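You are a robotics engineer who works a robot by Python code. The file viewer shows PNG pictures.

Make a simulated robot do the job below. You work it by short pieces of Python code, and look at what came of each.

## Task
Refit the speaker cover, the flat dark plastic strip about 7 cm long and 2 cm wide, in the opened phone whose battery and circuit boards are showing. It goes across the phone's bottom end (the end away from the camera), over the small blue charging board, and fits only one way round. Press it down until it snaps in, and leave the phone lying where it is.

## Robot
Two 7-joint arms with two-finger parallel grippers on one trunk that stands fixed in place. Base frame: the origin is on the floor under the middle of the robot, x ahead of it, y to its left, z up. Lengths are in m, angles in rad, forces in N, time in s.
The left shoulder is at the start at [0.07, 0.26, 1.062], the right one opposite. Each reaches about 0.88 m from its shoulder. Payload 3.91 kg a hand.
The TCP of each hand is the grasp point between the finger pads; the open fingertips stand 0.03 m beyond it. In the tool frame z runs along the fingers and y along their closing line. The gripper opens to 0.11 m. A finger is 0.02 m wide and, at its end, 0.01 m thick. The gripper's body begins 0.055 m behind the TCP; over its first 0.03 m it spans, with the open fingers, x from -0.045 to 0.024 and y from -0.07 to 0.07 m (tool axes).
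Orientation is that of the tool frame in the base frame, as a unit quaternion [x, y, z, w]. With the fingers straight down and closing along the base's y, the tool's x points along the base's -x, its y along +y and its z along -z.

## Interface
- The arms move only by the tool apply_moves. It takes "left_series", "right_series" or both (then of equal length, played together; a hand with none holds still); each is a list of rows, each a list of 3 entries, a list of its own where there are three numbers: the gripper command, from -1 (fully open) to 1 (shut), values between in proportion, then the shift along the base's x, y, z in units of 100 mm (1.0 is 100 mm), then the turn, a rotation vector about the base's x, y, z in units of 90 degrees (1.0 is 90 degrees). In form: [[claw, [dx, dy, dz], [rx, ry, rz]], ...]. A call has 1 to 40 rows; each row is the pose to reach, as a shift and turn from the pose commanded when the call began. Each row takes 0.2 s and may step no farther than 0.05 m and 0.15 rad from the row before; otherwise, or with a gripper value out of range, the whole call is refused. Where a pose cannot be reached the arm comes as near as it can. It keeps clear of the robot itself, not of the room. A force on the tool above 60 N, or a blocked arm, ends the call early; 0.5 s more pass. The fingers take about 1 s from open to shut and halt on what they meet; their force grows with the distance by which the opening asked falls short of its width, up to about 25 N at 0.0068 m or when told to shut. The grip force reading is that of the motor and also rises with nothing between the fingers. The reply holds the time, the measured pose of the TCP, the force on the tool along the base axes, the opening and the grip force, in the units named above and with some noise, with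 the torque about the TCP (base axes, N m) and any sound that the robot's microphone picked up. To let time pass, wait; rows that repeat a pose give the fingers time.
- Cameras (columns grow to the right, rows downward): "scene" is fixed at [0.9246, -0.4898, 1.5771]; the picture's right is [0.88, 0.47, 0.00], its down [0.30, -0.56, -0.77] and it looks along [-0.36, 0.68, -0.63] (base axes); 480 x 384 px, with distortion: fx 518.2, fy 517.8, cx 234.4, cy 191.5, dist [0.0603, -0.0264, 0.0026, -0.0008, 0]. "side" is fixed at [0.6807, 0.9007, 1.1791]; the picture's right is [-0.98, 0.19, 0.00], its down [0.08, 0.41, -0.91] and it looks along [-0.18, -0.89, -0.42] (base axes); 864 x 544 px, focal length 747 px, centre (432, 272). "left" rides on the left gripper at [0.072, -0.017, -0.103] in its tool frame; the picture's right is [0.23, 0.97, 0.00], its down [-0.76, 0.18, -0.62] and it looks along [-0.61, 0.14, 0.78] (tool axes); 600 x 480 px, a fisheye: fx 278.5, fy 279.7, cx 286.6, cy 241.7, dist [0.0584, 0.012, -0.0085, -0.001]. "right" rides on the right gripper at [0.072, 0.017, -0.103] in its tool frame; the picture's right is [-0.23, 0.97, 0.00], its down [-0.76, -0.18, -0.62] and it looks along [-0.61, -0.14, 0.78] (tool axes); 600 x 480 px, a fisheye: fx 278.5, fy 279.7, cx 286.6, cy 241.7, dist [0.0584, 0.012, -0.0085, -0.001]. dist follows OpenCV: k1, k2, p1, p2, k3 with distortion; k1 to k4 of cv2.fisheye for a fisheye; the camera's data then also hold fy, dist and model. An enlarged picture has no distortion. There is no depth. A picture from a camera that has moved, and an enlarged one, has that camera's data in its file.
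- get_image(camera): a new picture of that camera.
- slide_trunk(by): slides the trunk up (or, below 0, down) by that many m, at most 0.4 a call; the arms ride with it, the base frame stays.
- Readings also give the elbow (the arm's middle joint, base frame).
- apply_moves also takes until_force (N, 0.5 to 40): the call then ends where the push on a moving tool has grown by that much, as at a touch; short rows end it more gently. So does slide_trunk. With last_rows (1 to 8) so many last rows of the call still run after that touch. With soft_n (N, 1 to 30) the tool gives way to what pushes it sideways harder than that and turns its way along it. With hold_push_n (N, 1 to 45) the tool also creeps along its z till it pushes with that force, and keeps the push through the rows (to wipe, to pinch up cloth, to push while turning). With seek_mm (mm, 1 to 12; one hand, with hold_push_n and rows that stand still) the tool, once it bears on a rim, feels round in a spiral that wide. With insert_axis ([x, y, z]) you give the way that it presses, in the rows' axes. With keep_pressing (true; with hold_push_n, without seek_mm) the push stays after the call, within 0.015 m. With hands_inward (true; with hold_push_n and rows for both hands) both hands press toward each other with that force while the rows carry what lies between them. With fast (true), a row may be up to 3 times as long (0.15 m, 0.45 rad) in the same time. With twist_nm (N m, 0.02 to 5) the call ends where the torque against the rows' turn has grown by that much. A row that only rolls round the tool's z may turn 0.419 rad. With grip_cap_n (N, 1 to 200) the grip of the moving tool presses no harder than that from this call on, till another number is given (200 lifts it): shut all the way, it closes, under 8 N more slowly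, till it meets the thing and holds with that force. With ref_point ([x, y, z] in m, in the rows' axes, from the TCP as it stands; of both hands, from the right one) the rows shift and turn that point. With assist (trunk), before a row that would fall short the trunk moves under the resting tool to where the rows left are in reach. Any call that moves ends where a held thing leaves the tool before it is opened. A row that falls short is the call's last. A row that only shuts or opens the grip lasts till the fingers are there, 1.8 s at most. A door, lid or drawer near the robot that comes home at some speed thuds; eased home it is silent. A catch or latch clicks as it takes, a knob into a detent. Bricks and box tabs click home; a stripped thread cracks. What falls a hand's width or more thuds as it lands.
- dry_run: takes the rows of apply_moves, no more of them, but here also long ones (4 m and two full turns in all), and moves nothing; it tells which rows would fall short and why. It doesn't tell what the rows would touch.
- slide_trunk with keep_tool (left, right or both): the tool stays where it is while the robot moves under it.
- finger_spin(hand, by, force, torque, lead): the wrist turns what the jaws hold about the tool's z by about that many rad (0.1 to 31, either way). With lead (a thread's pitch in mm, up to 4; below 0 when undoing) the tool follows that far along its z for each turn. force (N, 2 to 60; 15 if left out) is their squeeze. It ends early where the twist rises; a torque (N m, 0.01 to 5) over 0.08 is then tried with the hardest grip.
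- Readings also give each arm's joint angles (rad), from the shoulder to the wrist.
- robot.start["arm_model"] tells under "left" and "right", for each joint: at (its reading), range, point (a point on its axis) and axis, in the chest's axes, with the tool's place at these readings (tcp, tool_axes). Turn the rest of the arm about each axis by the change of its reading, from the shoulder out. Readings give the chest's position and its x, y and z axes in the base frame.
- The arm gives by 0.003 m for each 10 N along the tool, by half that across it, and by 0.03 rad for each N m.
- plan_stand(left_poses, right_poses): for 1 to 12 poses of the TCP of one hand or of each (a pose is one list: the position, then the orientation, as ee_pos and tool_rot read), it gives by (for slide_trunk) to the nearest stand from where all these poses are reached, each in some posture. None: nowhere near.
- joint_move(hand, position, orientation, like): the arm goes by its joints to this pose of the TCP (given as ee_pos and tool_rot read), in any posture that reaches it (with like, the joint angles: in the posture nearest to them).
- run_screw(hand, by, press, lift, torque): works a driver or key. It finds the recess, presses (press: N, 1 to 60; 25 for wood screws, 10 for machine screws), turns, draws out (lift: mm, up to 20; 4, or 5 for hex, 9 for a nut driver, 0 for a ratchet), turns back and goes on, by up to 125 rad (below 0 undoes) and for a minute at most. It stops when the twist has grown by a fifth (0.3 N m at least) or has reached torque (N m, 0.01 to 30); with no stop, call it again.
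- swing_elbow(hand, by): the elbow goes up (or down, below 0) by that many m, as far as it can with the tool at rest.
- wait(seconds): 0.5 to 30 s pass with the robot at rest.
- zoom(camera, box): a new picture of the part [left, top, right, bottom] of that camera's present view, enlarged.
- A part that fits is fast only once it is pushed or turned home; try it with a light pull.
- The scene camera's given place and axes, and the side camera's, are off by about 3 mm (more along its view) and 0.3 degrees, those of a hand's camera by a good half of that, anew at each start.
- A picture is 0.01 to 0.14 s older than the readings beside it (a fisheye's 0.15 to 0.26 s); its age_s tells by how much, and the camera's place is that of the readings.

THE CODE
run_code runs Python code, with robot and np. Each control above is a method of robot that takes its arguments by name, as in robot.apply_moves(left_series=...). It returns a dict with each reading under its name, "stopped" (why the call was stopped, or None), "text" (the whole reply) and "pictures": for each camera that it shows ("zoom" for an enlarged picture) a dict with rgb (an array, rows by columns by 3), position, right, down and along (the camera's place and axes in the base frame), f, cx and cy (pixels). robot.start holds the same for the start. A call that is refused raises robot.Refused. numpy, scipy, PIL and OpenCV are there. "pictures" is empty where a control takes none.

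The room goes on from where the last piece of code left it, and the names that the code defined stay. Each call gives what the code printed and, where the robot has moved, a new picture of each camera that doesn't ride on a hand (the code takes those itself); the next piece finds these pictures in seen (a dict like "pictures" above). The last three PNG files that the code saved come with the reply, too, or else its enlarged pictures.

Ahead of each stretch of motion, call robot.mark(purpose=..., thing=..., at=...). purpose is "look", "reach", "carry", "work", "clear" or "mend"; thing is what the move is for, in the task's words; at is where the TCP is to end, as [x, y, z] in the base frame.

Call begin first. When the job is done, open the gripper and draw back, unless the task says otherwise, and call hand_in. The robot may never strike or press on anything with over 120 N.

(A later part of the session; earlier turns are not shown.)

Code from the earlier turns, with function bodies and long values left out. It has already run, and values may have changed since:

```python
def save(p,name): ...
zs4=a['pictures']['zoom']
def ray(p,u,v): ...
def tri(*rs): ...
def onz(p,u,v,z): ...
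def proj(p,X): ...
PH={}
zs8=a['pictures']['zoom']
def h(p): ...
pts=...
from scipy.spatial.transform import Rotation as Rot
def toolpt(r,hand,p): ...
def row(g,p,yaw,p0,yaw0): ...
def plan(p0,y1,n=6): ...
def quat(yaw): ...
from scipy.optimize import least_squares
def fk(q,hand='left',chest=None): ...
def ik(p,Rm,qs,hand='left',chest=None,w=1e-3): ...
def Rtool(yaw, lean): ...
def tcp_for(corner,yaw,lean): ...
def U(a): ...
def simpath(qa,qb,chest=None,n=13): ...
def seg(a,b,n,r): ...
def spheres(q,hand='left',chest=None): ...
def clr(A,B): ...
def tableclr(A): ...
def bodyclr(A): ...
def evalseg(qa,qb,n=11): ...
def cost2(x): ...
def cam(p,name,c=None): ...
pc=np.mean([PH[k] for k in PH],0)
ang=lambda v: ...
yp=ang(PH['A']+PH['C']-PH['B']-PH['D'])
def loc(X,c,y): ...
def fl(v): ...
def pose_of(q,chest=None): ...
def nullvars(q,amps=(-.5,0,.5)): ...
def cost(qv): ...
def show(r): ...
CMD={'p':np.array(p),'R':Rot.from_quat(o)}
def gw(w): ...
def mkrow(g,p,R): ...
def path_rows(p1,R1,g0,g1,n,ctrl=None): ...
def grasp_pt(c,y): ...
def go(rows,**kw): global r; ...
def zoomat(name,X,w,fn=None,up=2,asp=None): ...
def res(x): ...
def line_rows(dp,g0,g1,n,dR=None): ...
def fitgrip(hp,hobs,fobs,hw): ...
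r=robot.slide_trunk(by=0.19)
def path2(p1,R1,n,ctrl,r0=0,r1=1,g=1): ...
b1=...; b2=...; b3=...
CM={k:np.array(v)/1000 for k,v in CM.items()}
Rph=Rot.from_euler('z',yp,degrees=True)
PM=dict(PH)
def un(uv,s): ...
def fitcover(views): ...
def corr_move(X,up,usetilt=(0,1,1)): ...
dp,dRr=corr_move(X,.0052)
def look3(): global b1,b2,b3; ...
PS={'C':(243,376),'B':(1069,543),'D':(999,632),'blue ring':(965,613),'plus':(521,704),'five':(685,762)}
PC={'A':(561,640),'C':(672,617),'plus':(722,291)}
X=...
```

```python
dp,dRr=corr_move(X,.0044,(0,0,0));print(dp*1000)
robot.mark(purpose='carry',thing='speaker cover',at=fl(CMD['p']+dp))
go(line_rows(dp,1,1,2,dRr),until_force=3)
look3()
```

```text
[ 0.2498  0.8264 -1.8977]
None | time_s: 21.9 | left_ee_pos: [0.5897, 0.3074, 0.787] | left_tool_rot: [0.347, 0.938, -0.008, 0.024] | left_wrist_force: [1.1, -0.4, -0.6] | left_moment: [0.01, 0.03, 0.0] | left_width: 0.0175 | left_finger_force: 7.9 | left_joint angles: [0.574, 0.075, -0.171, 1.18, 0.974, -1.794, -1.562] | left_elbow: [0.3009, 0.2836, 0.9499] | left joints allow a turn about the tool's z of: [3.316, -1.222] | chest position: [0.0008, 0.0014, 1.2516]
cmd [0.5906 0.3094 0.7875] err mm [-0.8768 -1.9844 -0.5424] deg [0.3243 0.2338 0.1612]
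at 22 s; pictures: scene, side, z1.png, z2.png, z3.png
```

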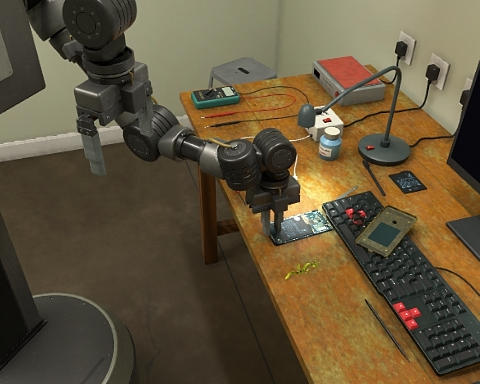

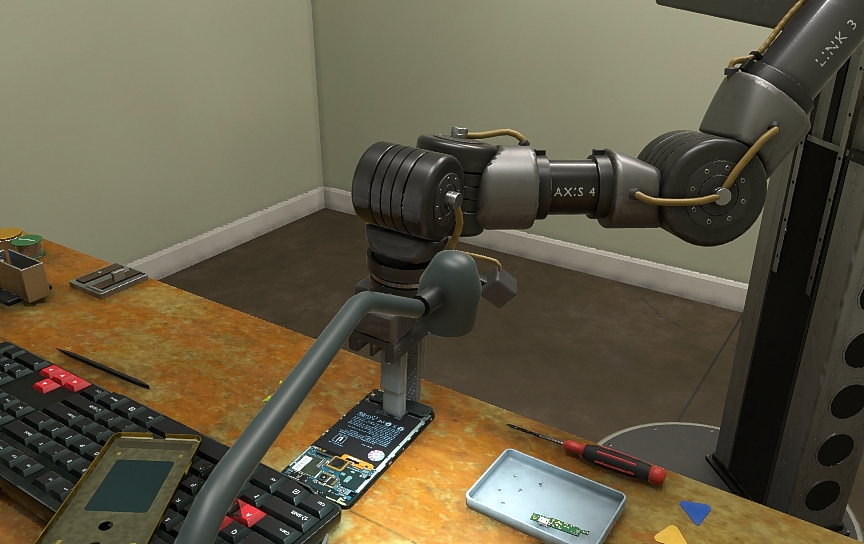

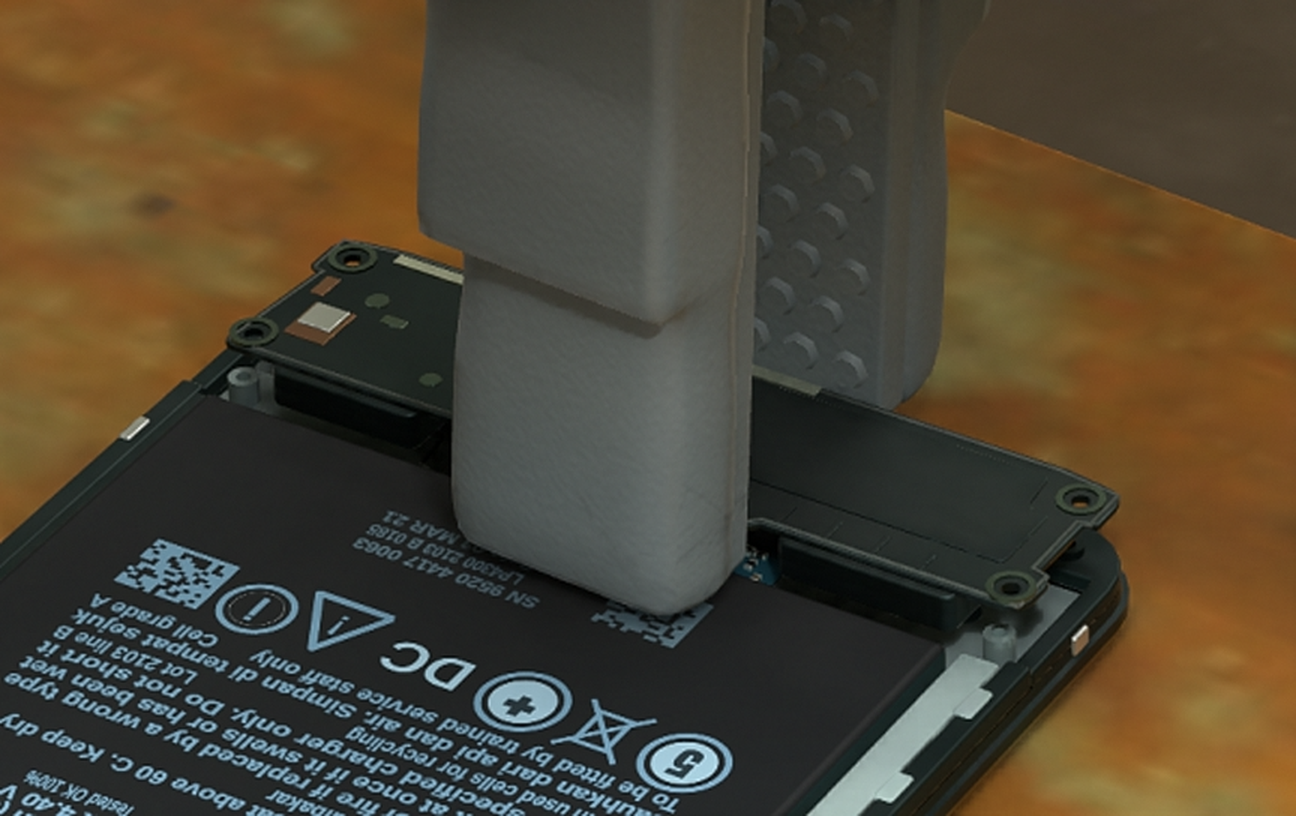

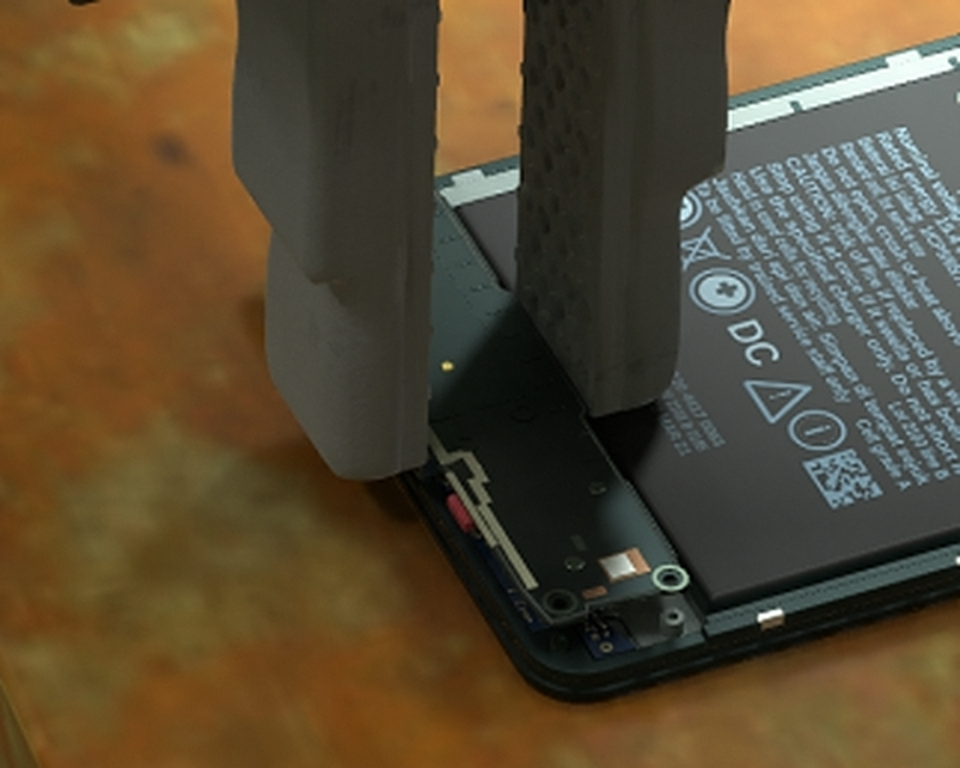

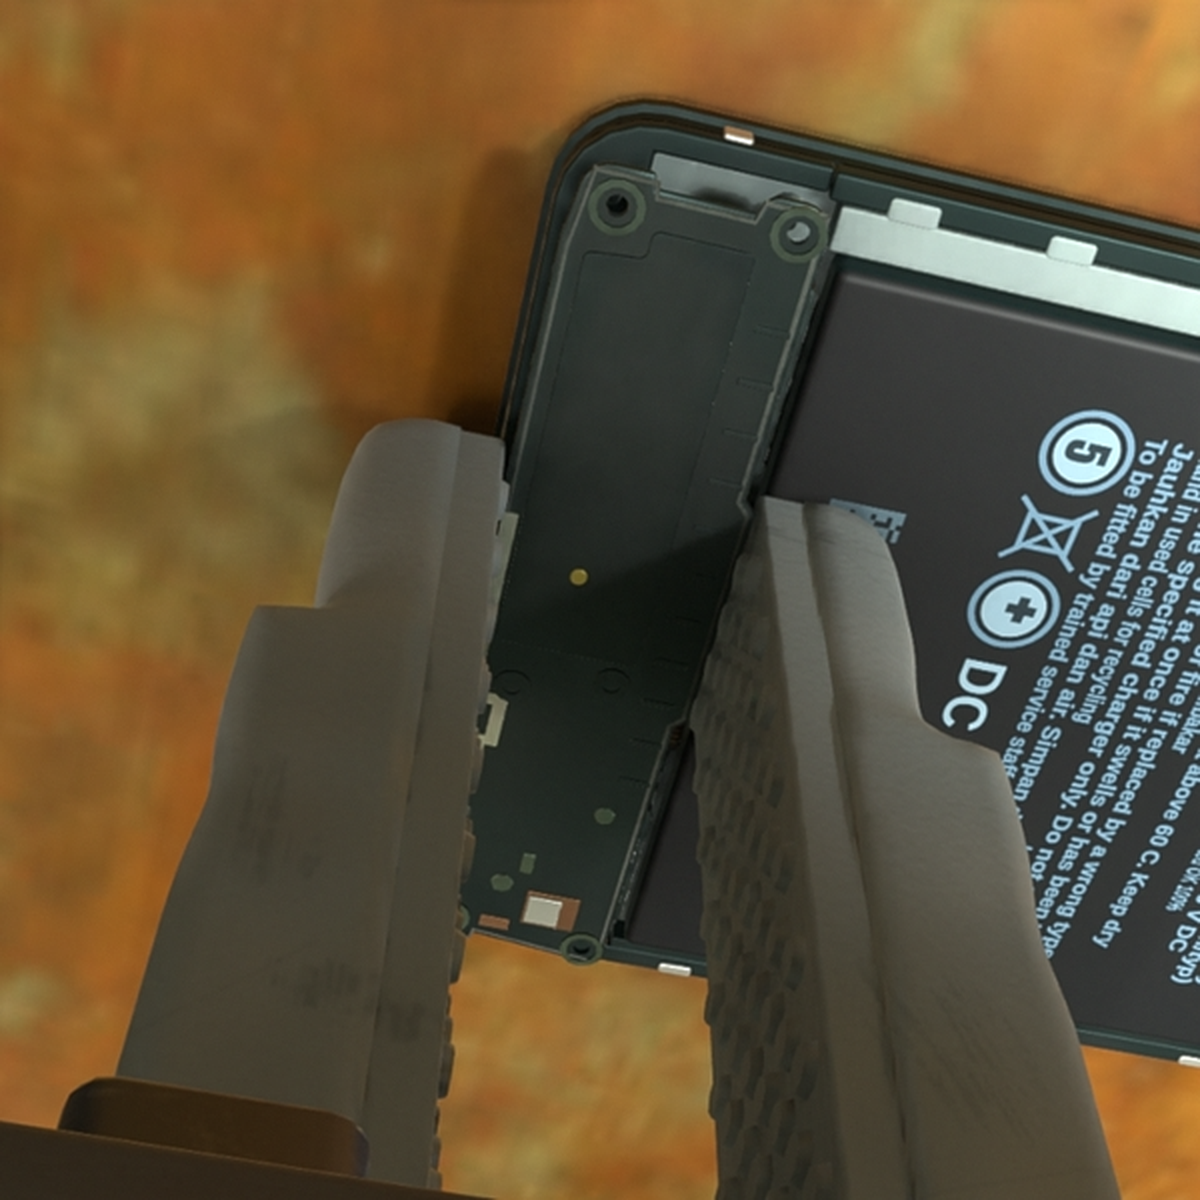

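```python
X=fitcover([(b1,1.5,{**PS,'a':(352,258),'c':(253,331),'b':(1080,498),'d':(1011,586)}),
(b2,2,{**PC,'a':(561,602),'c':(671,578),'gold':(447.5,366.5)}),
(b3,2,{'five':(1087,452),'plus':(1013,609),'b':(617,206),'d':(798,234),'c':(581,945),'gold':(579,577)})])
```

```text
cover offset mm (along, inward, up) [-1.19  0.24  4.53] +- [0.08 0.09 0.08] rot deg [ 0.28  0.27 -0.12] +- [0.48 0.13 0.12] max res 1.0
at 22 s; pictures: none, as the robot has not moved
```

```python
dp=Rph.apply([.0010,-.0002,-.0003])
robot.mark(purpose='carry',thing='speaker cover',at=fl(CMD['p']+dp))
go(line_rows(dp,1,1,2),until_force=3)
look3()
```

```text
None | time_s: 22.6 | left_ee_pos: [0.5901, 0.3075, 0.787] | left_tool_rot: [0.347, 0.937, -0.013, 0.027] | left_wrist_force: [0.3, 0.2, 1.2] | left_moment: [0.03, -0.01, 0.01] | left_width: 0.0175 | left_finger_force: 7.4 | left_joint angles: [0.572, 0.072, -0.161, 1.185, 0.974, -1.792, -1.567] | left_elbow: [0.2998, 0.2806, 0.949] | left joints allow a turn about the tool's z of: [3.316, -1.222] | chest position: [0.0008, 0.0014, 1.2516]
cmd [0.5912 0.3086 0.7872] err mm [-1.108  -1.0834 -0.2424] deg [-0.3333  0.1082  0.1094]
at 23 s; pictures: scene, side, z1.png, z2.png, z3.png
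```

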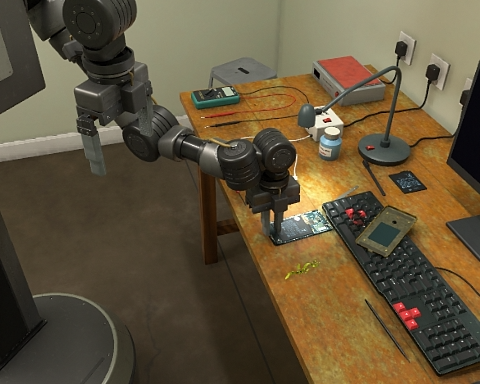

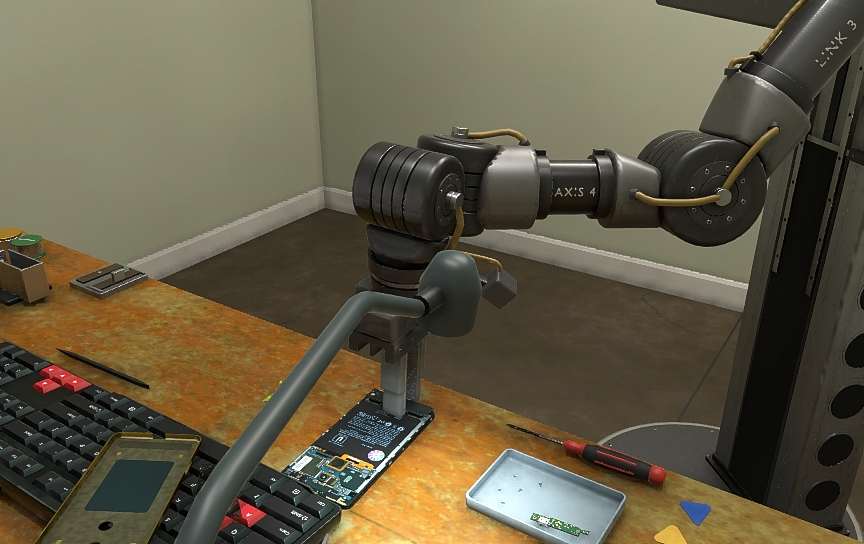

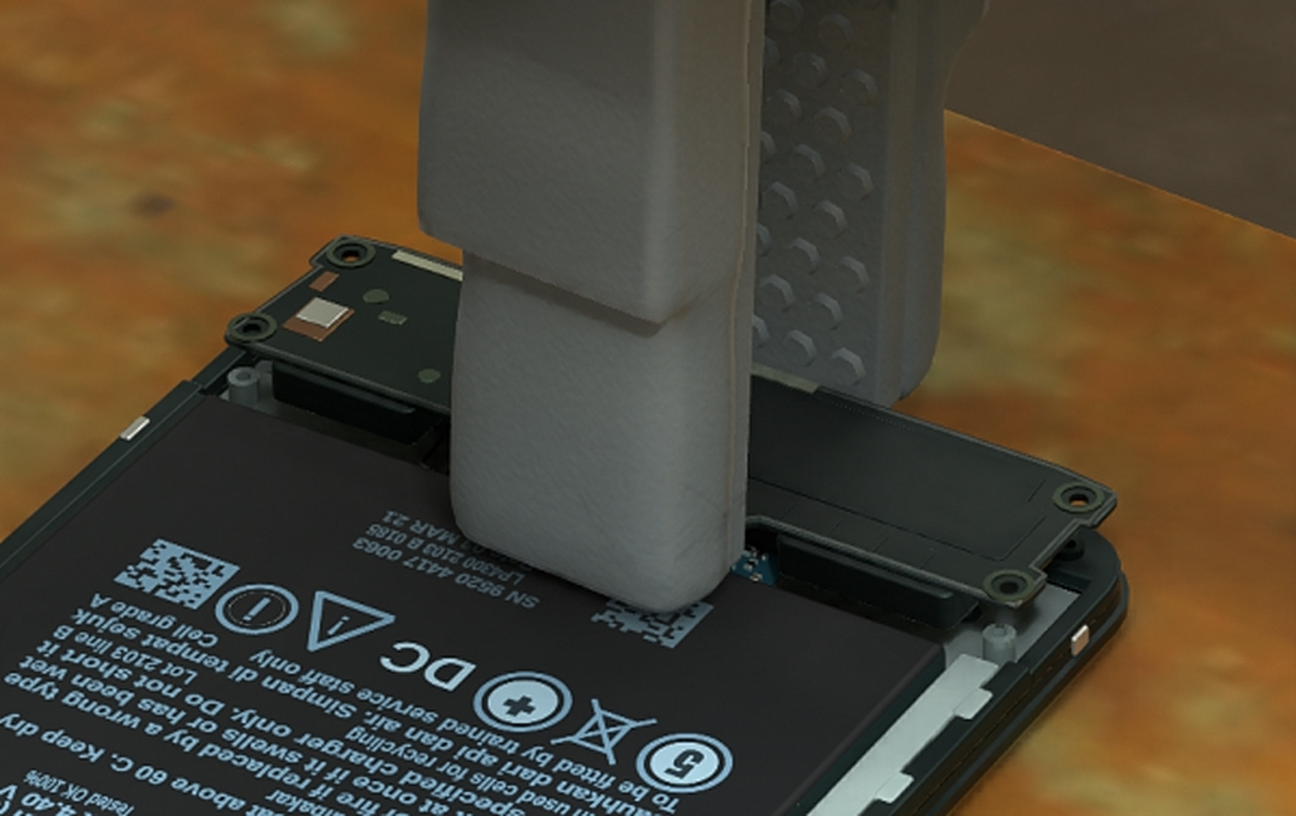

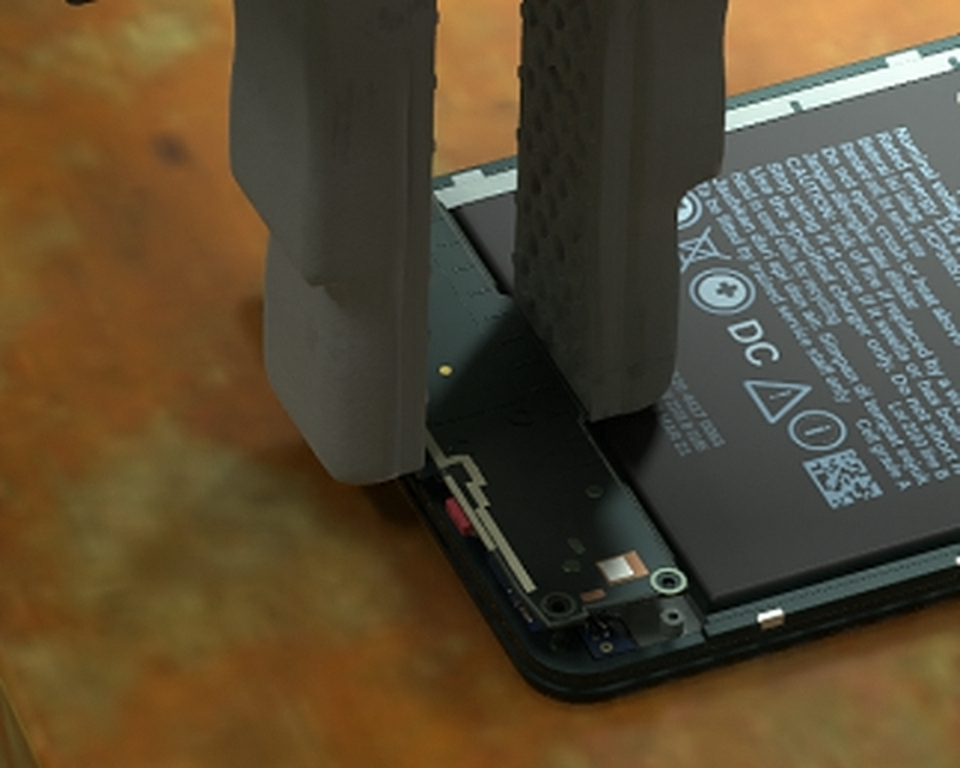

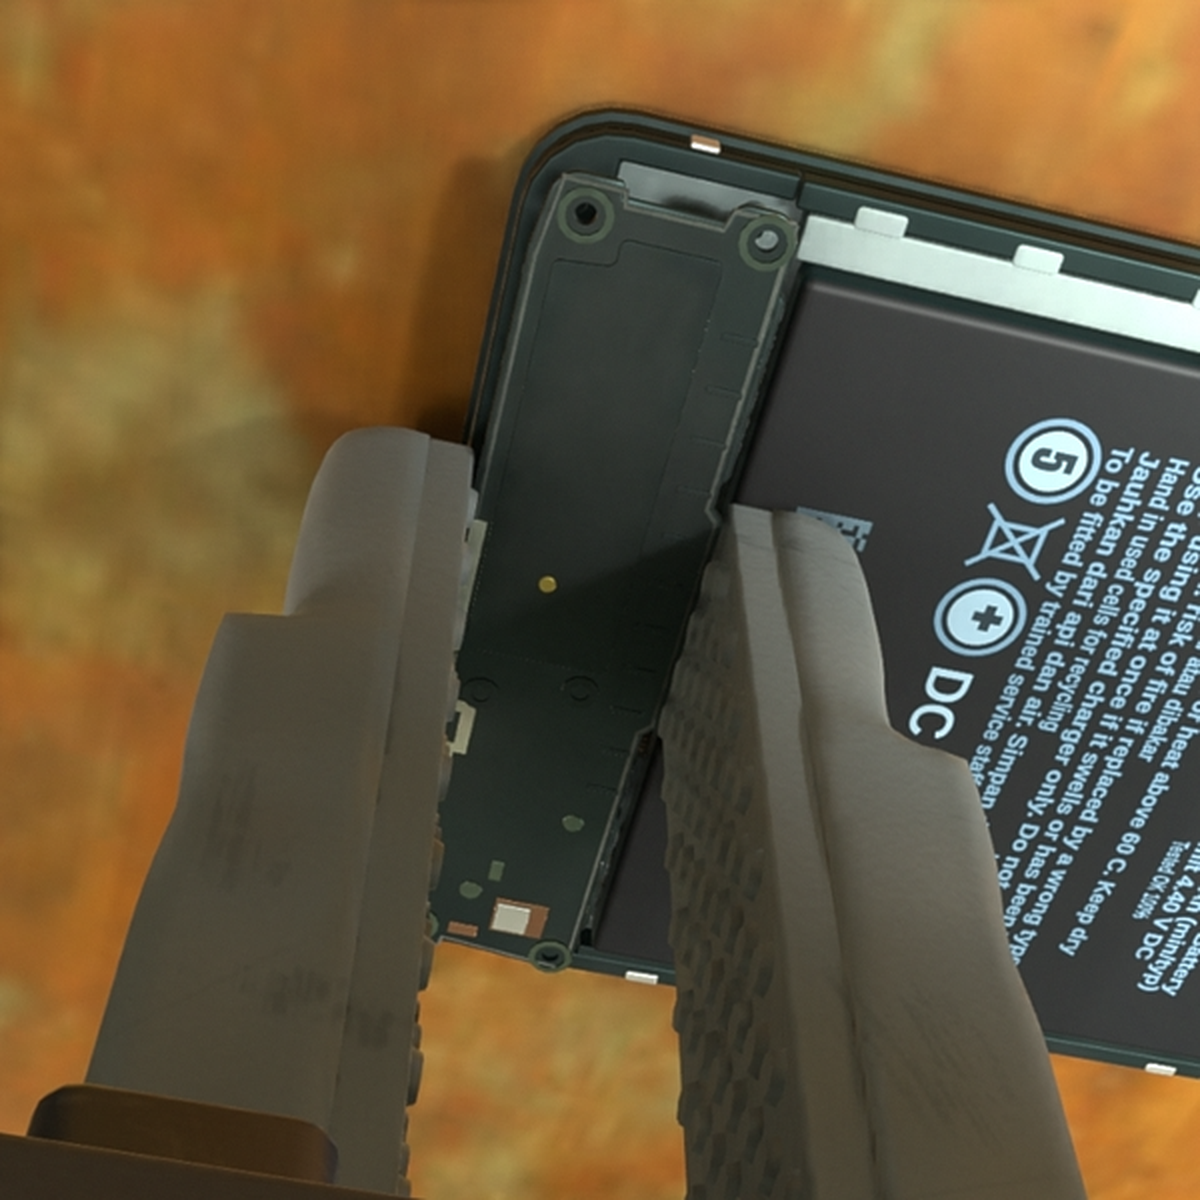

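```python
X=fitcover([(b1,1.5,{**PS,'a':(351,253),'c':(251.5,326.5),'b':(1079,496),'d':(1009,584)}),
(b2,2,{**PC,'a':(558.5,605),'c':(668,581),'gold':(445.5,370.5)}),
(b3,2,{'five':(1053,461),'plus':(980,618),'b':(586,213),'d':(766,241),'c':(549,953),'gold':(547.5,584)})])
dp=Rph.apply([-X[0],-X[1],-.0003]);print(dp)
robot.mark(purpose='carry',thing='speaker cover',at=fl(CMD['p']+dp))
go(line_rows(dp,1,1,2),until_force=3)
look3()
```

```text
cover offset mm (along, inward, up) [-0.91 -0.09  4.48] +- [0.08 0.09 0.08] rot deg [ 0.24  0.06 -0.19] +- [0.48 0.13 0.12] max res 1.9
[ 0.0008 -0.0005 -0.0003]
None | time_s: 23.2 | left_ee_pos: [0.5908, 0.3073, 0.7872] | left_tool_rot: [0.347, 0.937, -0.013, 0.027] | left_wrist_force: [-0.7, 0.3, 2.2] | left_moment: [0.04, 0.03, 0.0] | left_width: 0.0175 | left_finger_force: 7.1 | left_joint angles: [0.576, 0.068, -0.159, 1.176, 0.972, -1.787, -1.567] | left_elbow: [0.3023, 0.2825, 0.9509] | left joints allow a turn about the tool's z of: [3.316, -1.222] | chest position: [0.0006, 0.0013, 1.2516]
cmd [0.592  0.3081 0.7869] err mm [-1.1584 -0.7638  0.2576] deg [-0.3333  0.1082  0.1094]
at 23 s; pictures: scene, side, z1.png, z2.png, z3.png
```

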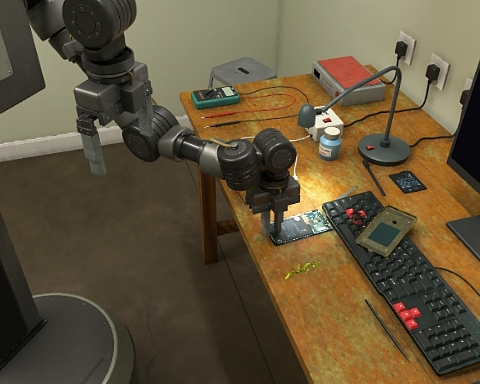

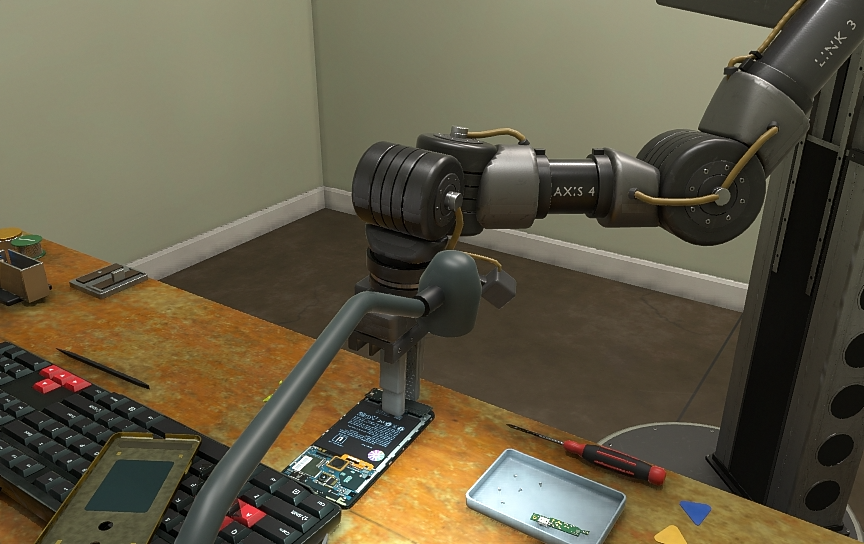

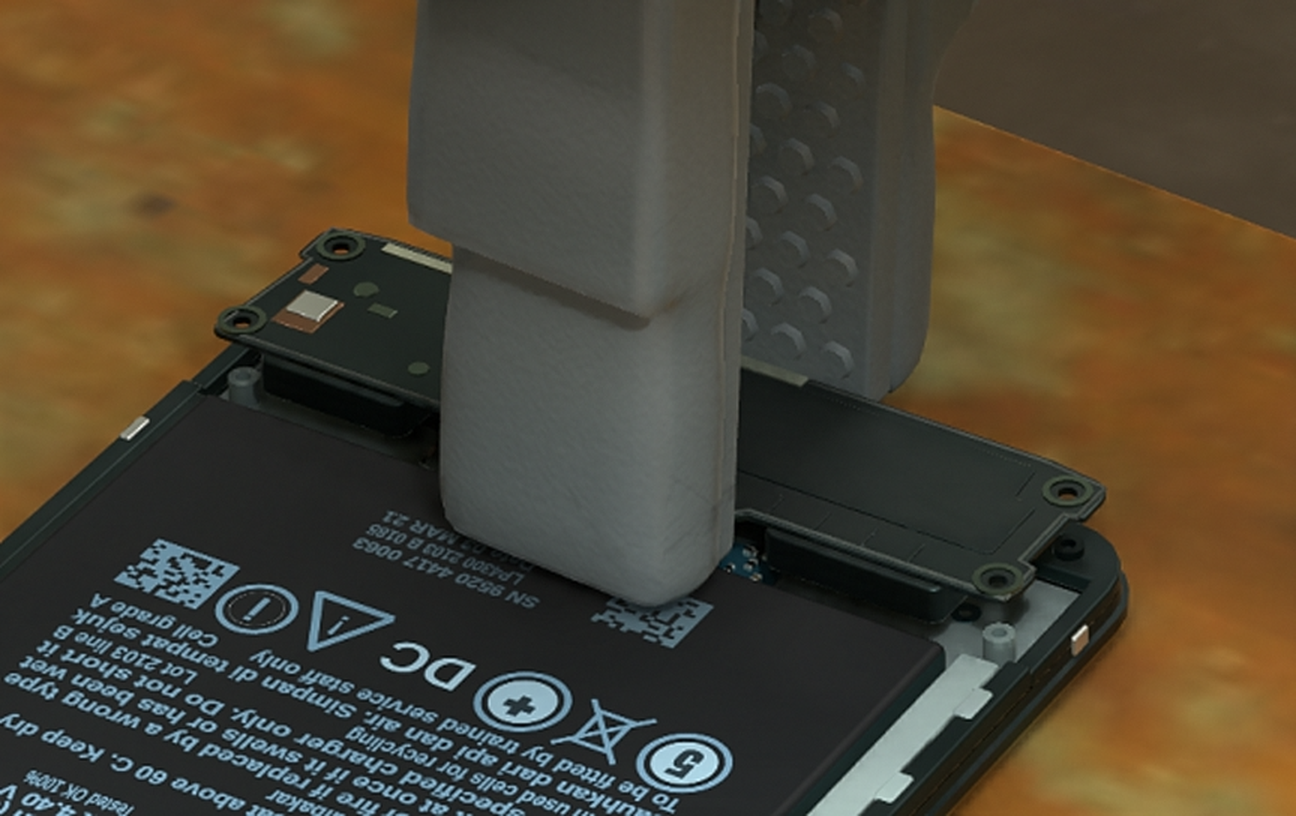

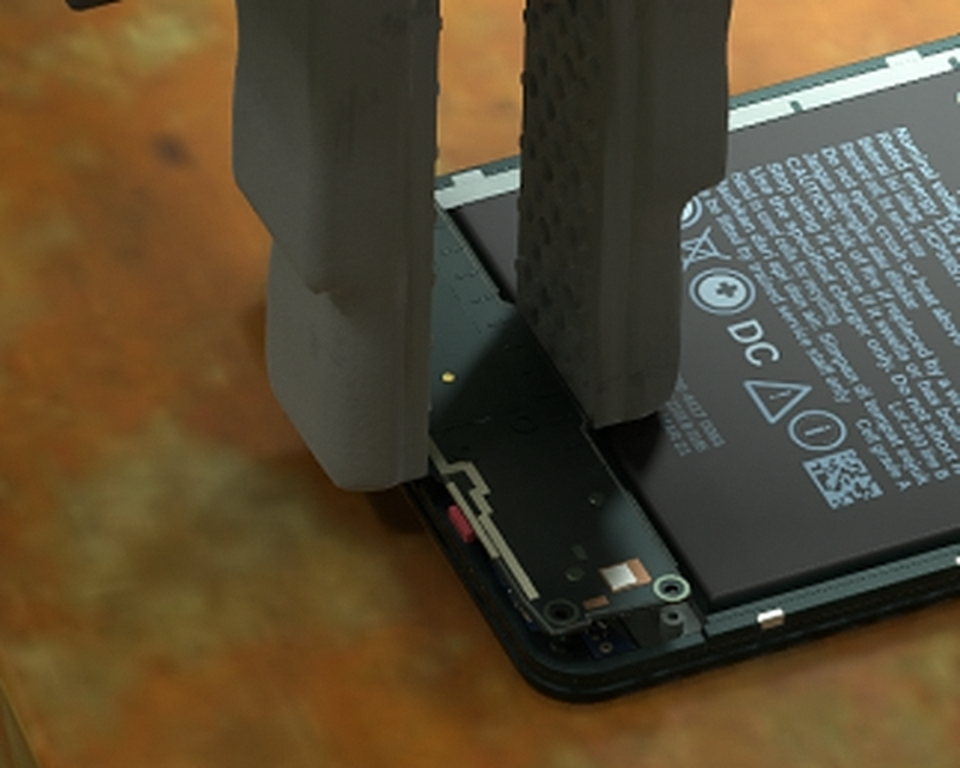

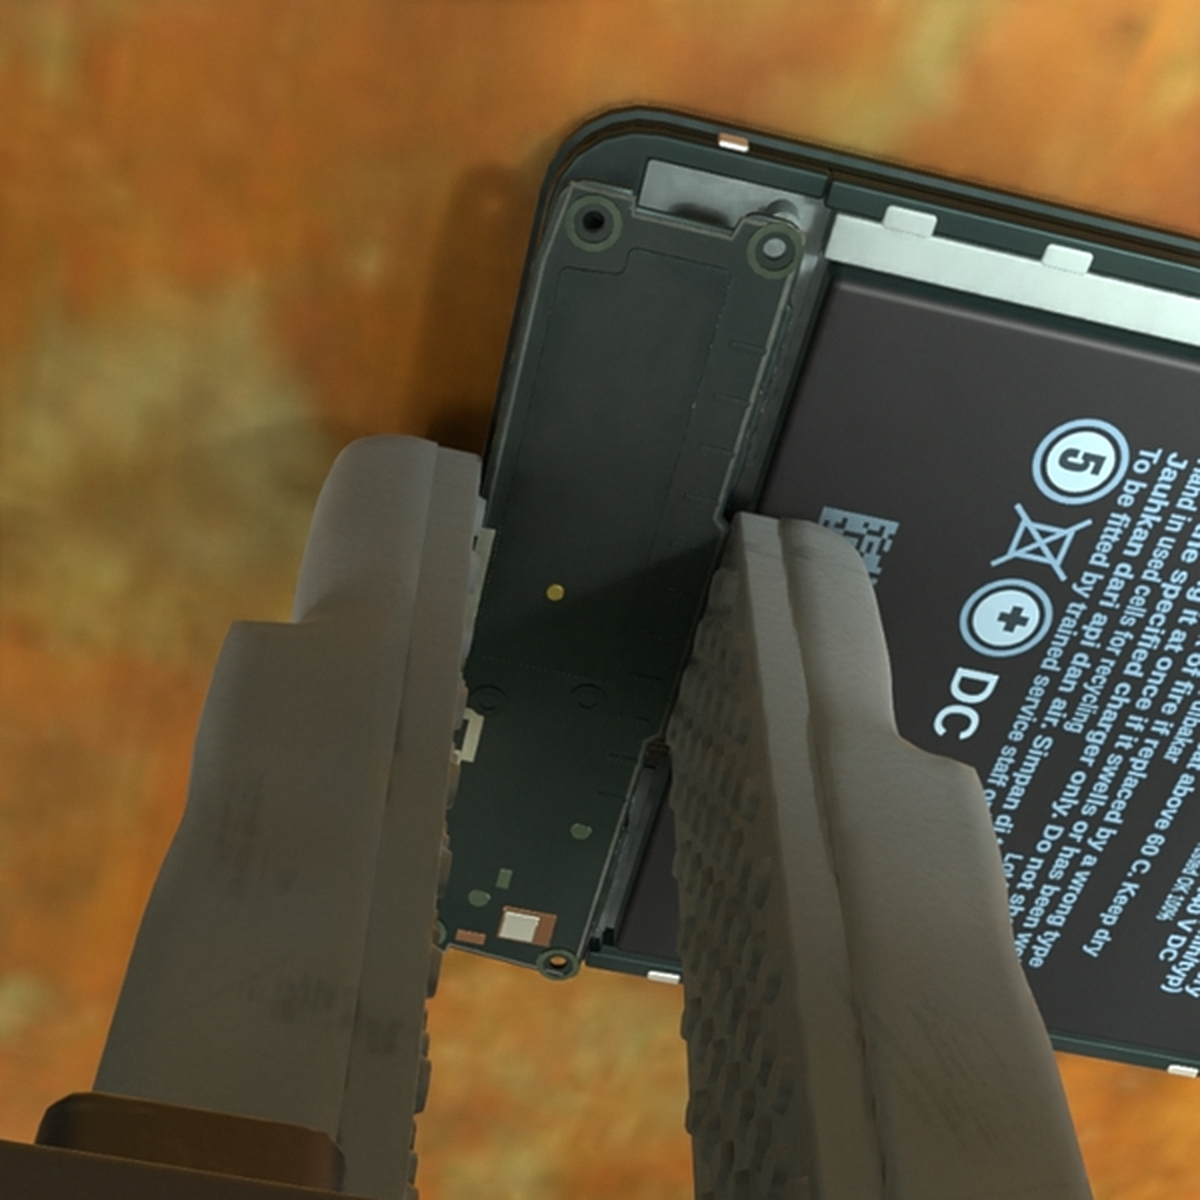

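```python
X=fitcover([(b1,1.5,{**PS,'a':(340,245),'c':(241,318.5),'b':(1067,489),'d':(997,578)}),
(b2,2,{**PC,'a':(561,612),'c':(671,588),'gold':(448,377.5)}),
(b3,2,{'five':(1080,461),'plus':(1006,618),'b':(594,221.5),'d':(774,249),'c':(557,961),'gold':(555.5,592.5)})])
```

```text
cover offset mm (along, inward, up) [ 0.31 -0.51  4.47] +- [0.08 0.09 0.08] rot deg [-0.14 -0.2  -0.03] +- [0.48 0.13 0.12] max res 2.1
at 23 s; pictures: none, as the robot has not moved
```

```python
dp=Rph.apply([-.0001,.00045,.00015])
robot.mark(purpose='carry',thing='speaker cover',at=fl(CMD['p']+dp))
go(line_rows(dp,1,1,2))
look3()
```

```text
None | time_s: 23.9 | left_ee_pos: [0.5925, 0.3059, 0.7868] | left_tool_rot: [0.347, 0.937, -0.013, 0.027] | left_wrist_force: [-0.1, 0.2, 1.3] | left_moment: [0.04, 0.04, 0.01] | left_width: 0.0175 | left_finger_force: 7.1 | left_joint angles: [0.581, 0.065, -0.154, 1.169, 0.969, -1.784, -1.567] | left_elbow: [0.303, 0.2787, 0.9527] | left joints allow a turn about the tool's z of: [3.316, -4.887] | chest position: [0.0006, 0.0013, 1.2516]
cmd [0.5922 0.3085 0.7871] err mm [ 0.3258 -2.5711 -0.2924] deg [-0.3333  0.1082  0.1094]
at 24 s; pictures: scene, side, z1.png, z2.png, z3.png
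```

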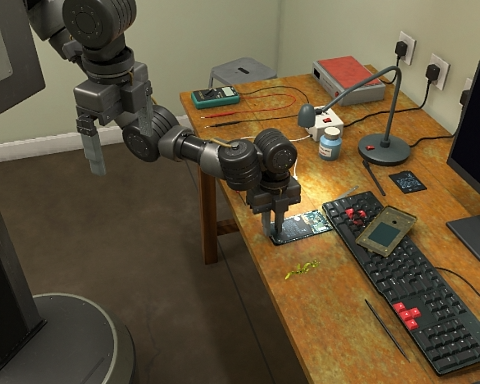

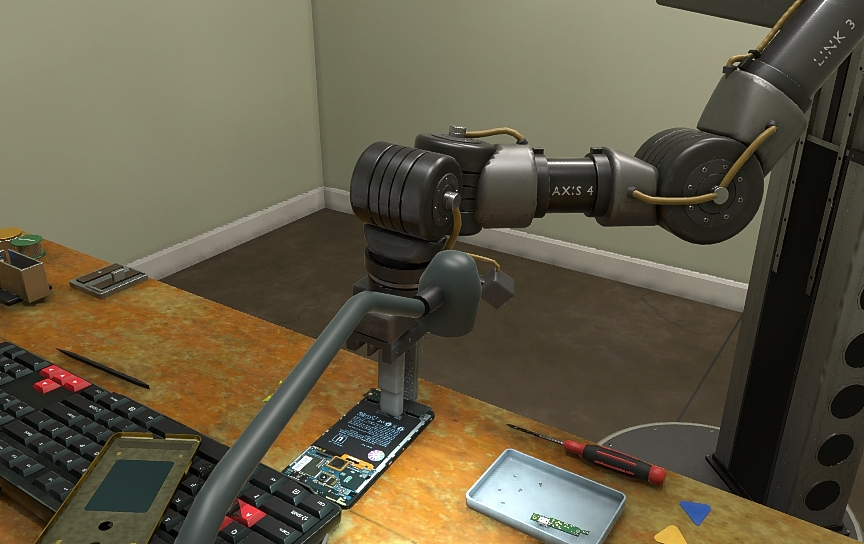

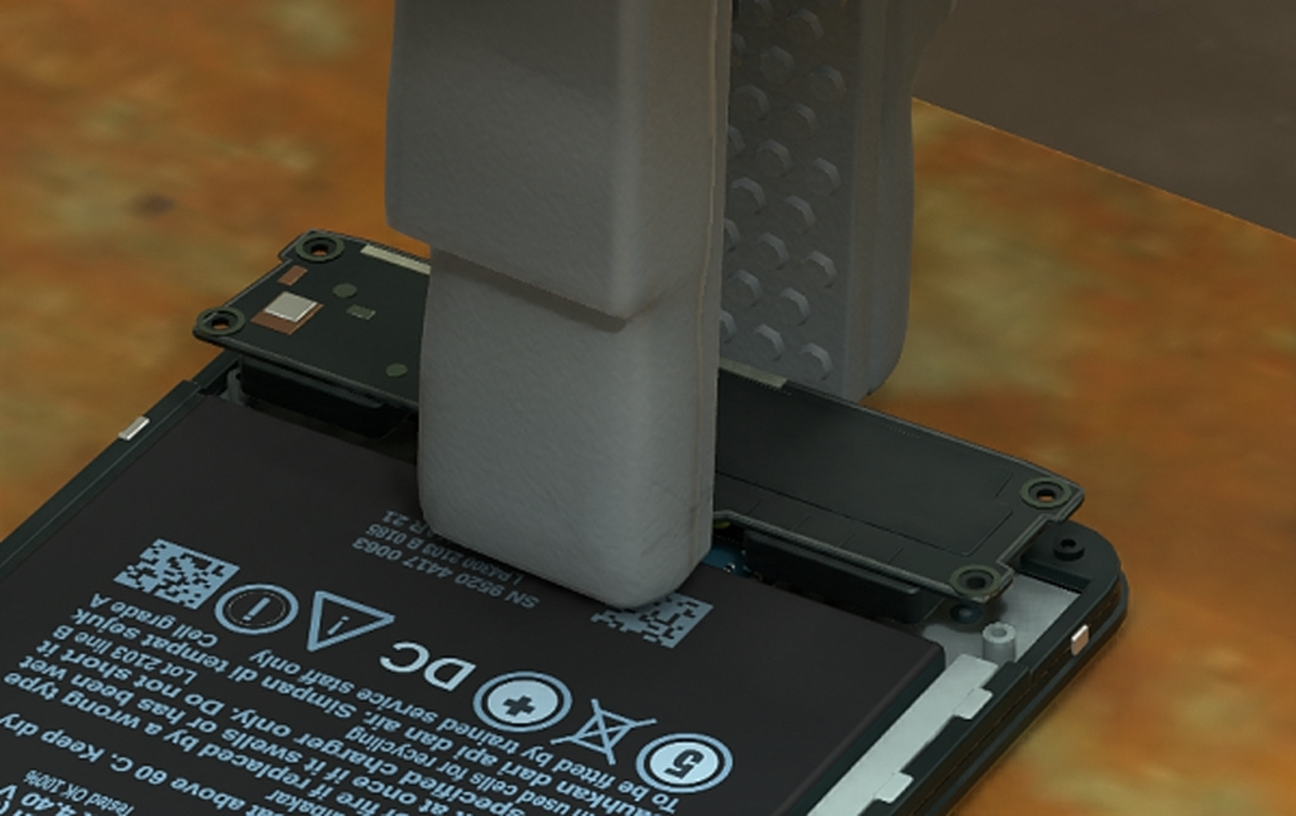

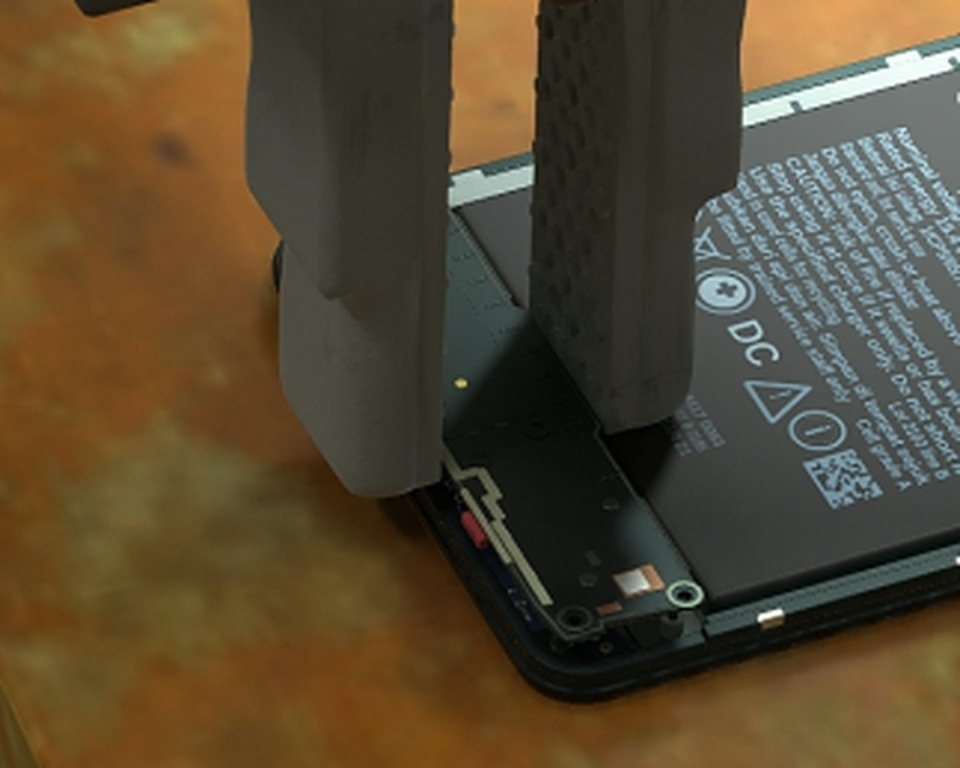

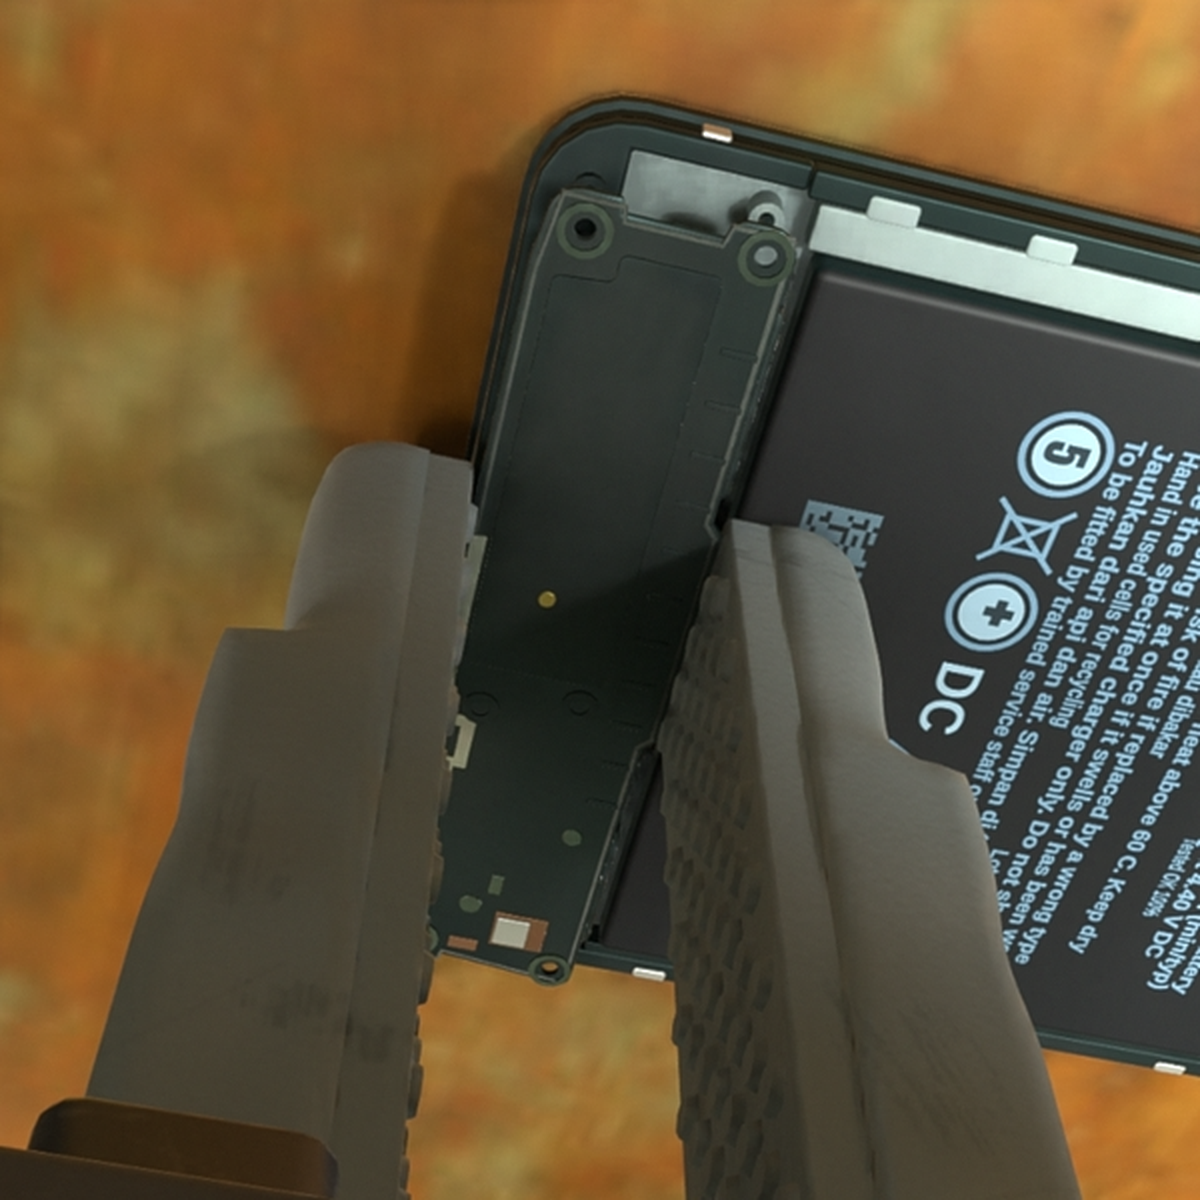

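```python
X=fitcover([(b1,1.5,{**PS,'a':(319,247),'c':(219.5,320.5),'b':(1045,491),'d':(975,579.5)}),
(b2,2,{**PC,'a':(574,618),'c':(684,594),'gold':(460.5,383.5)}),
(b3,2,{'five':(1066,454),'plus':(991,612),'b':(585,228),'d':(766,256),'c':(549,968),'gold':(547,599)})])
print(r['right_ee_pos'],r['chest axes'])
dp=Rph.apply([-.00115,-.0003,0])
robot.mark(purpose='carry',thing='speaker cover',at=fl(CMD['p']+dp))
go(line_rows(dp,1,1,3))
print(r['right_ee_pos'],r['chest axes'])
look3()
```

```text
cover offset mm (along, inward, up) [1.57 0.41 4.42] +- [0.08 0.09 0.08] rot deg [-0.05 -0.19 -0.02] +- [0.48 0.13 0.12] max res 2.6
[0.4567, 0.0138, 1.1447] [[1.0, 0.0, 0.0], [0.0, 1.0, 0.0], [0.0, 0.0, 1.0]]
None | time_s: 24.6 | left_ee_pos: [0.5907, 0.3082, 0.7865] | left_tool_rot: [0.347, 0.937, -0.013, 0.027] | left_wrist_force: [0.1, -0.4, 0.2] | left_moment: [0.01, -0.01, 0.0] | left_width: 0.0175 | left_finger_force: 7.1 | left_joint angles: [0.576, 0.068, -0.157, 1.18, 0.969, -1.789, -1.566] | left_elbow: [0.2981, 0.2835, 0.952] | left joints allow a turn about the tool's z of: [3.316, -1.222] | chest position: [0.0008, 0.0014, 1.2516]
cmd [0.5911 0.309  0.7871] err mm [-0.4045 -0.7889 -0.5924] deg [-0.3333  0.1082  0.1094]
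[0.4569, 0.0139, 1.1446] [[1.0, 0.0, -0.0001], [0.0, 1.0, -0.0001], [0.0001, 0.0001, 1.0]]
at 25 s; pictures: scene, side, z1.png, z2.png, z3.png
```

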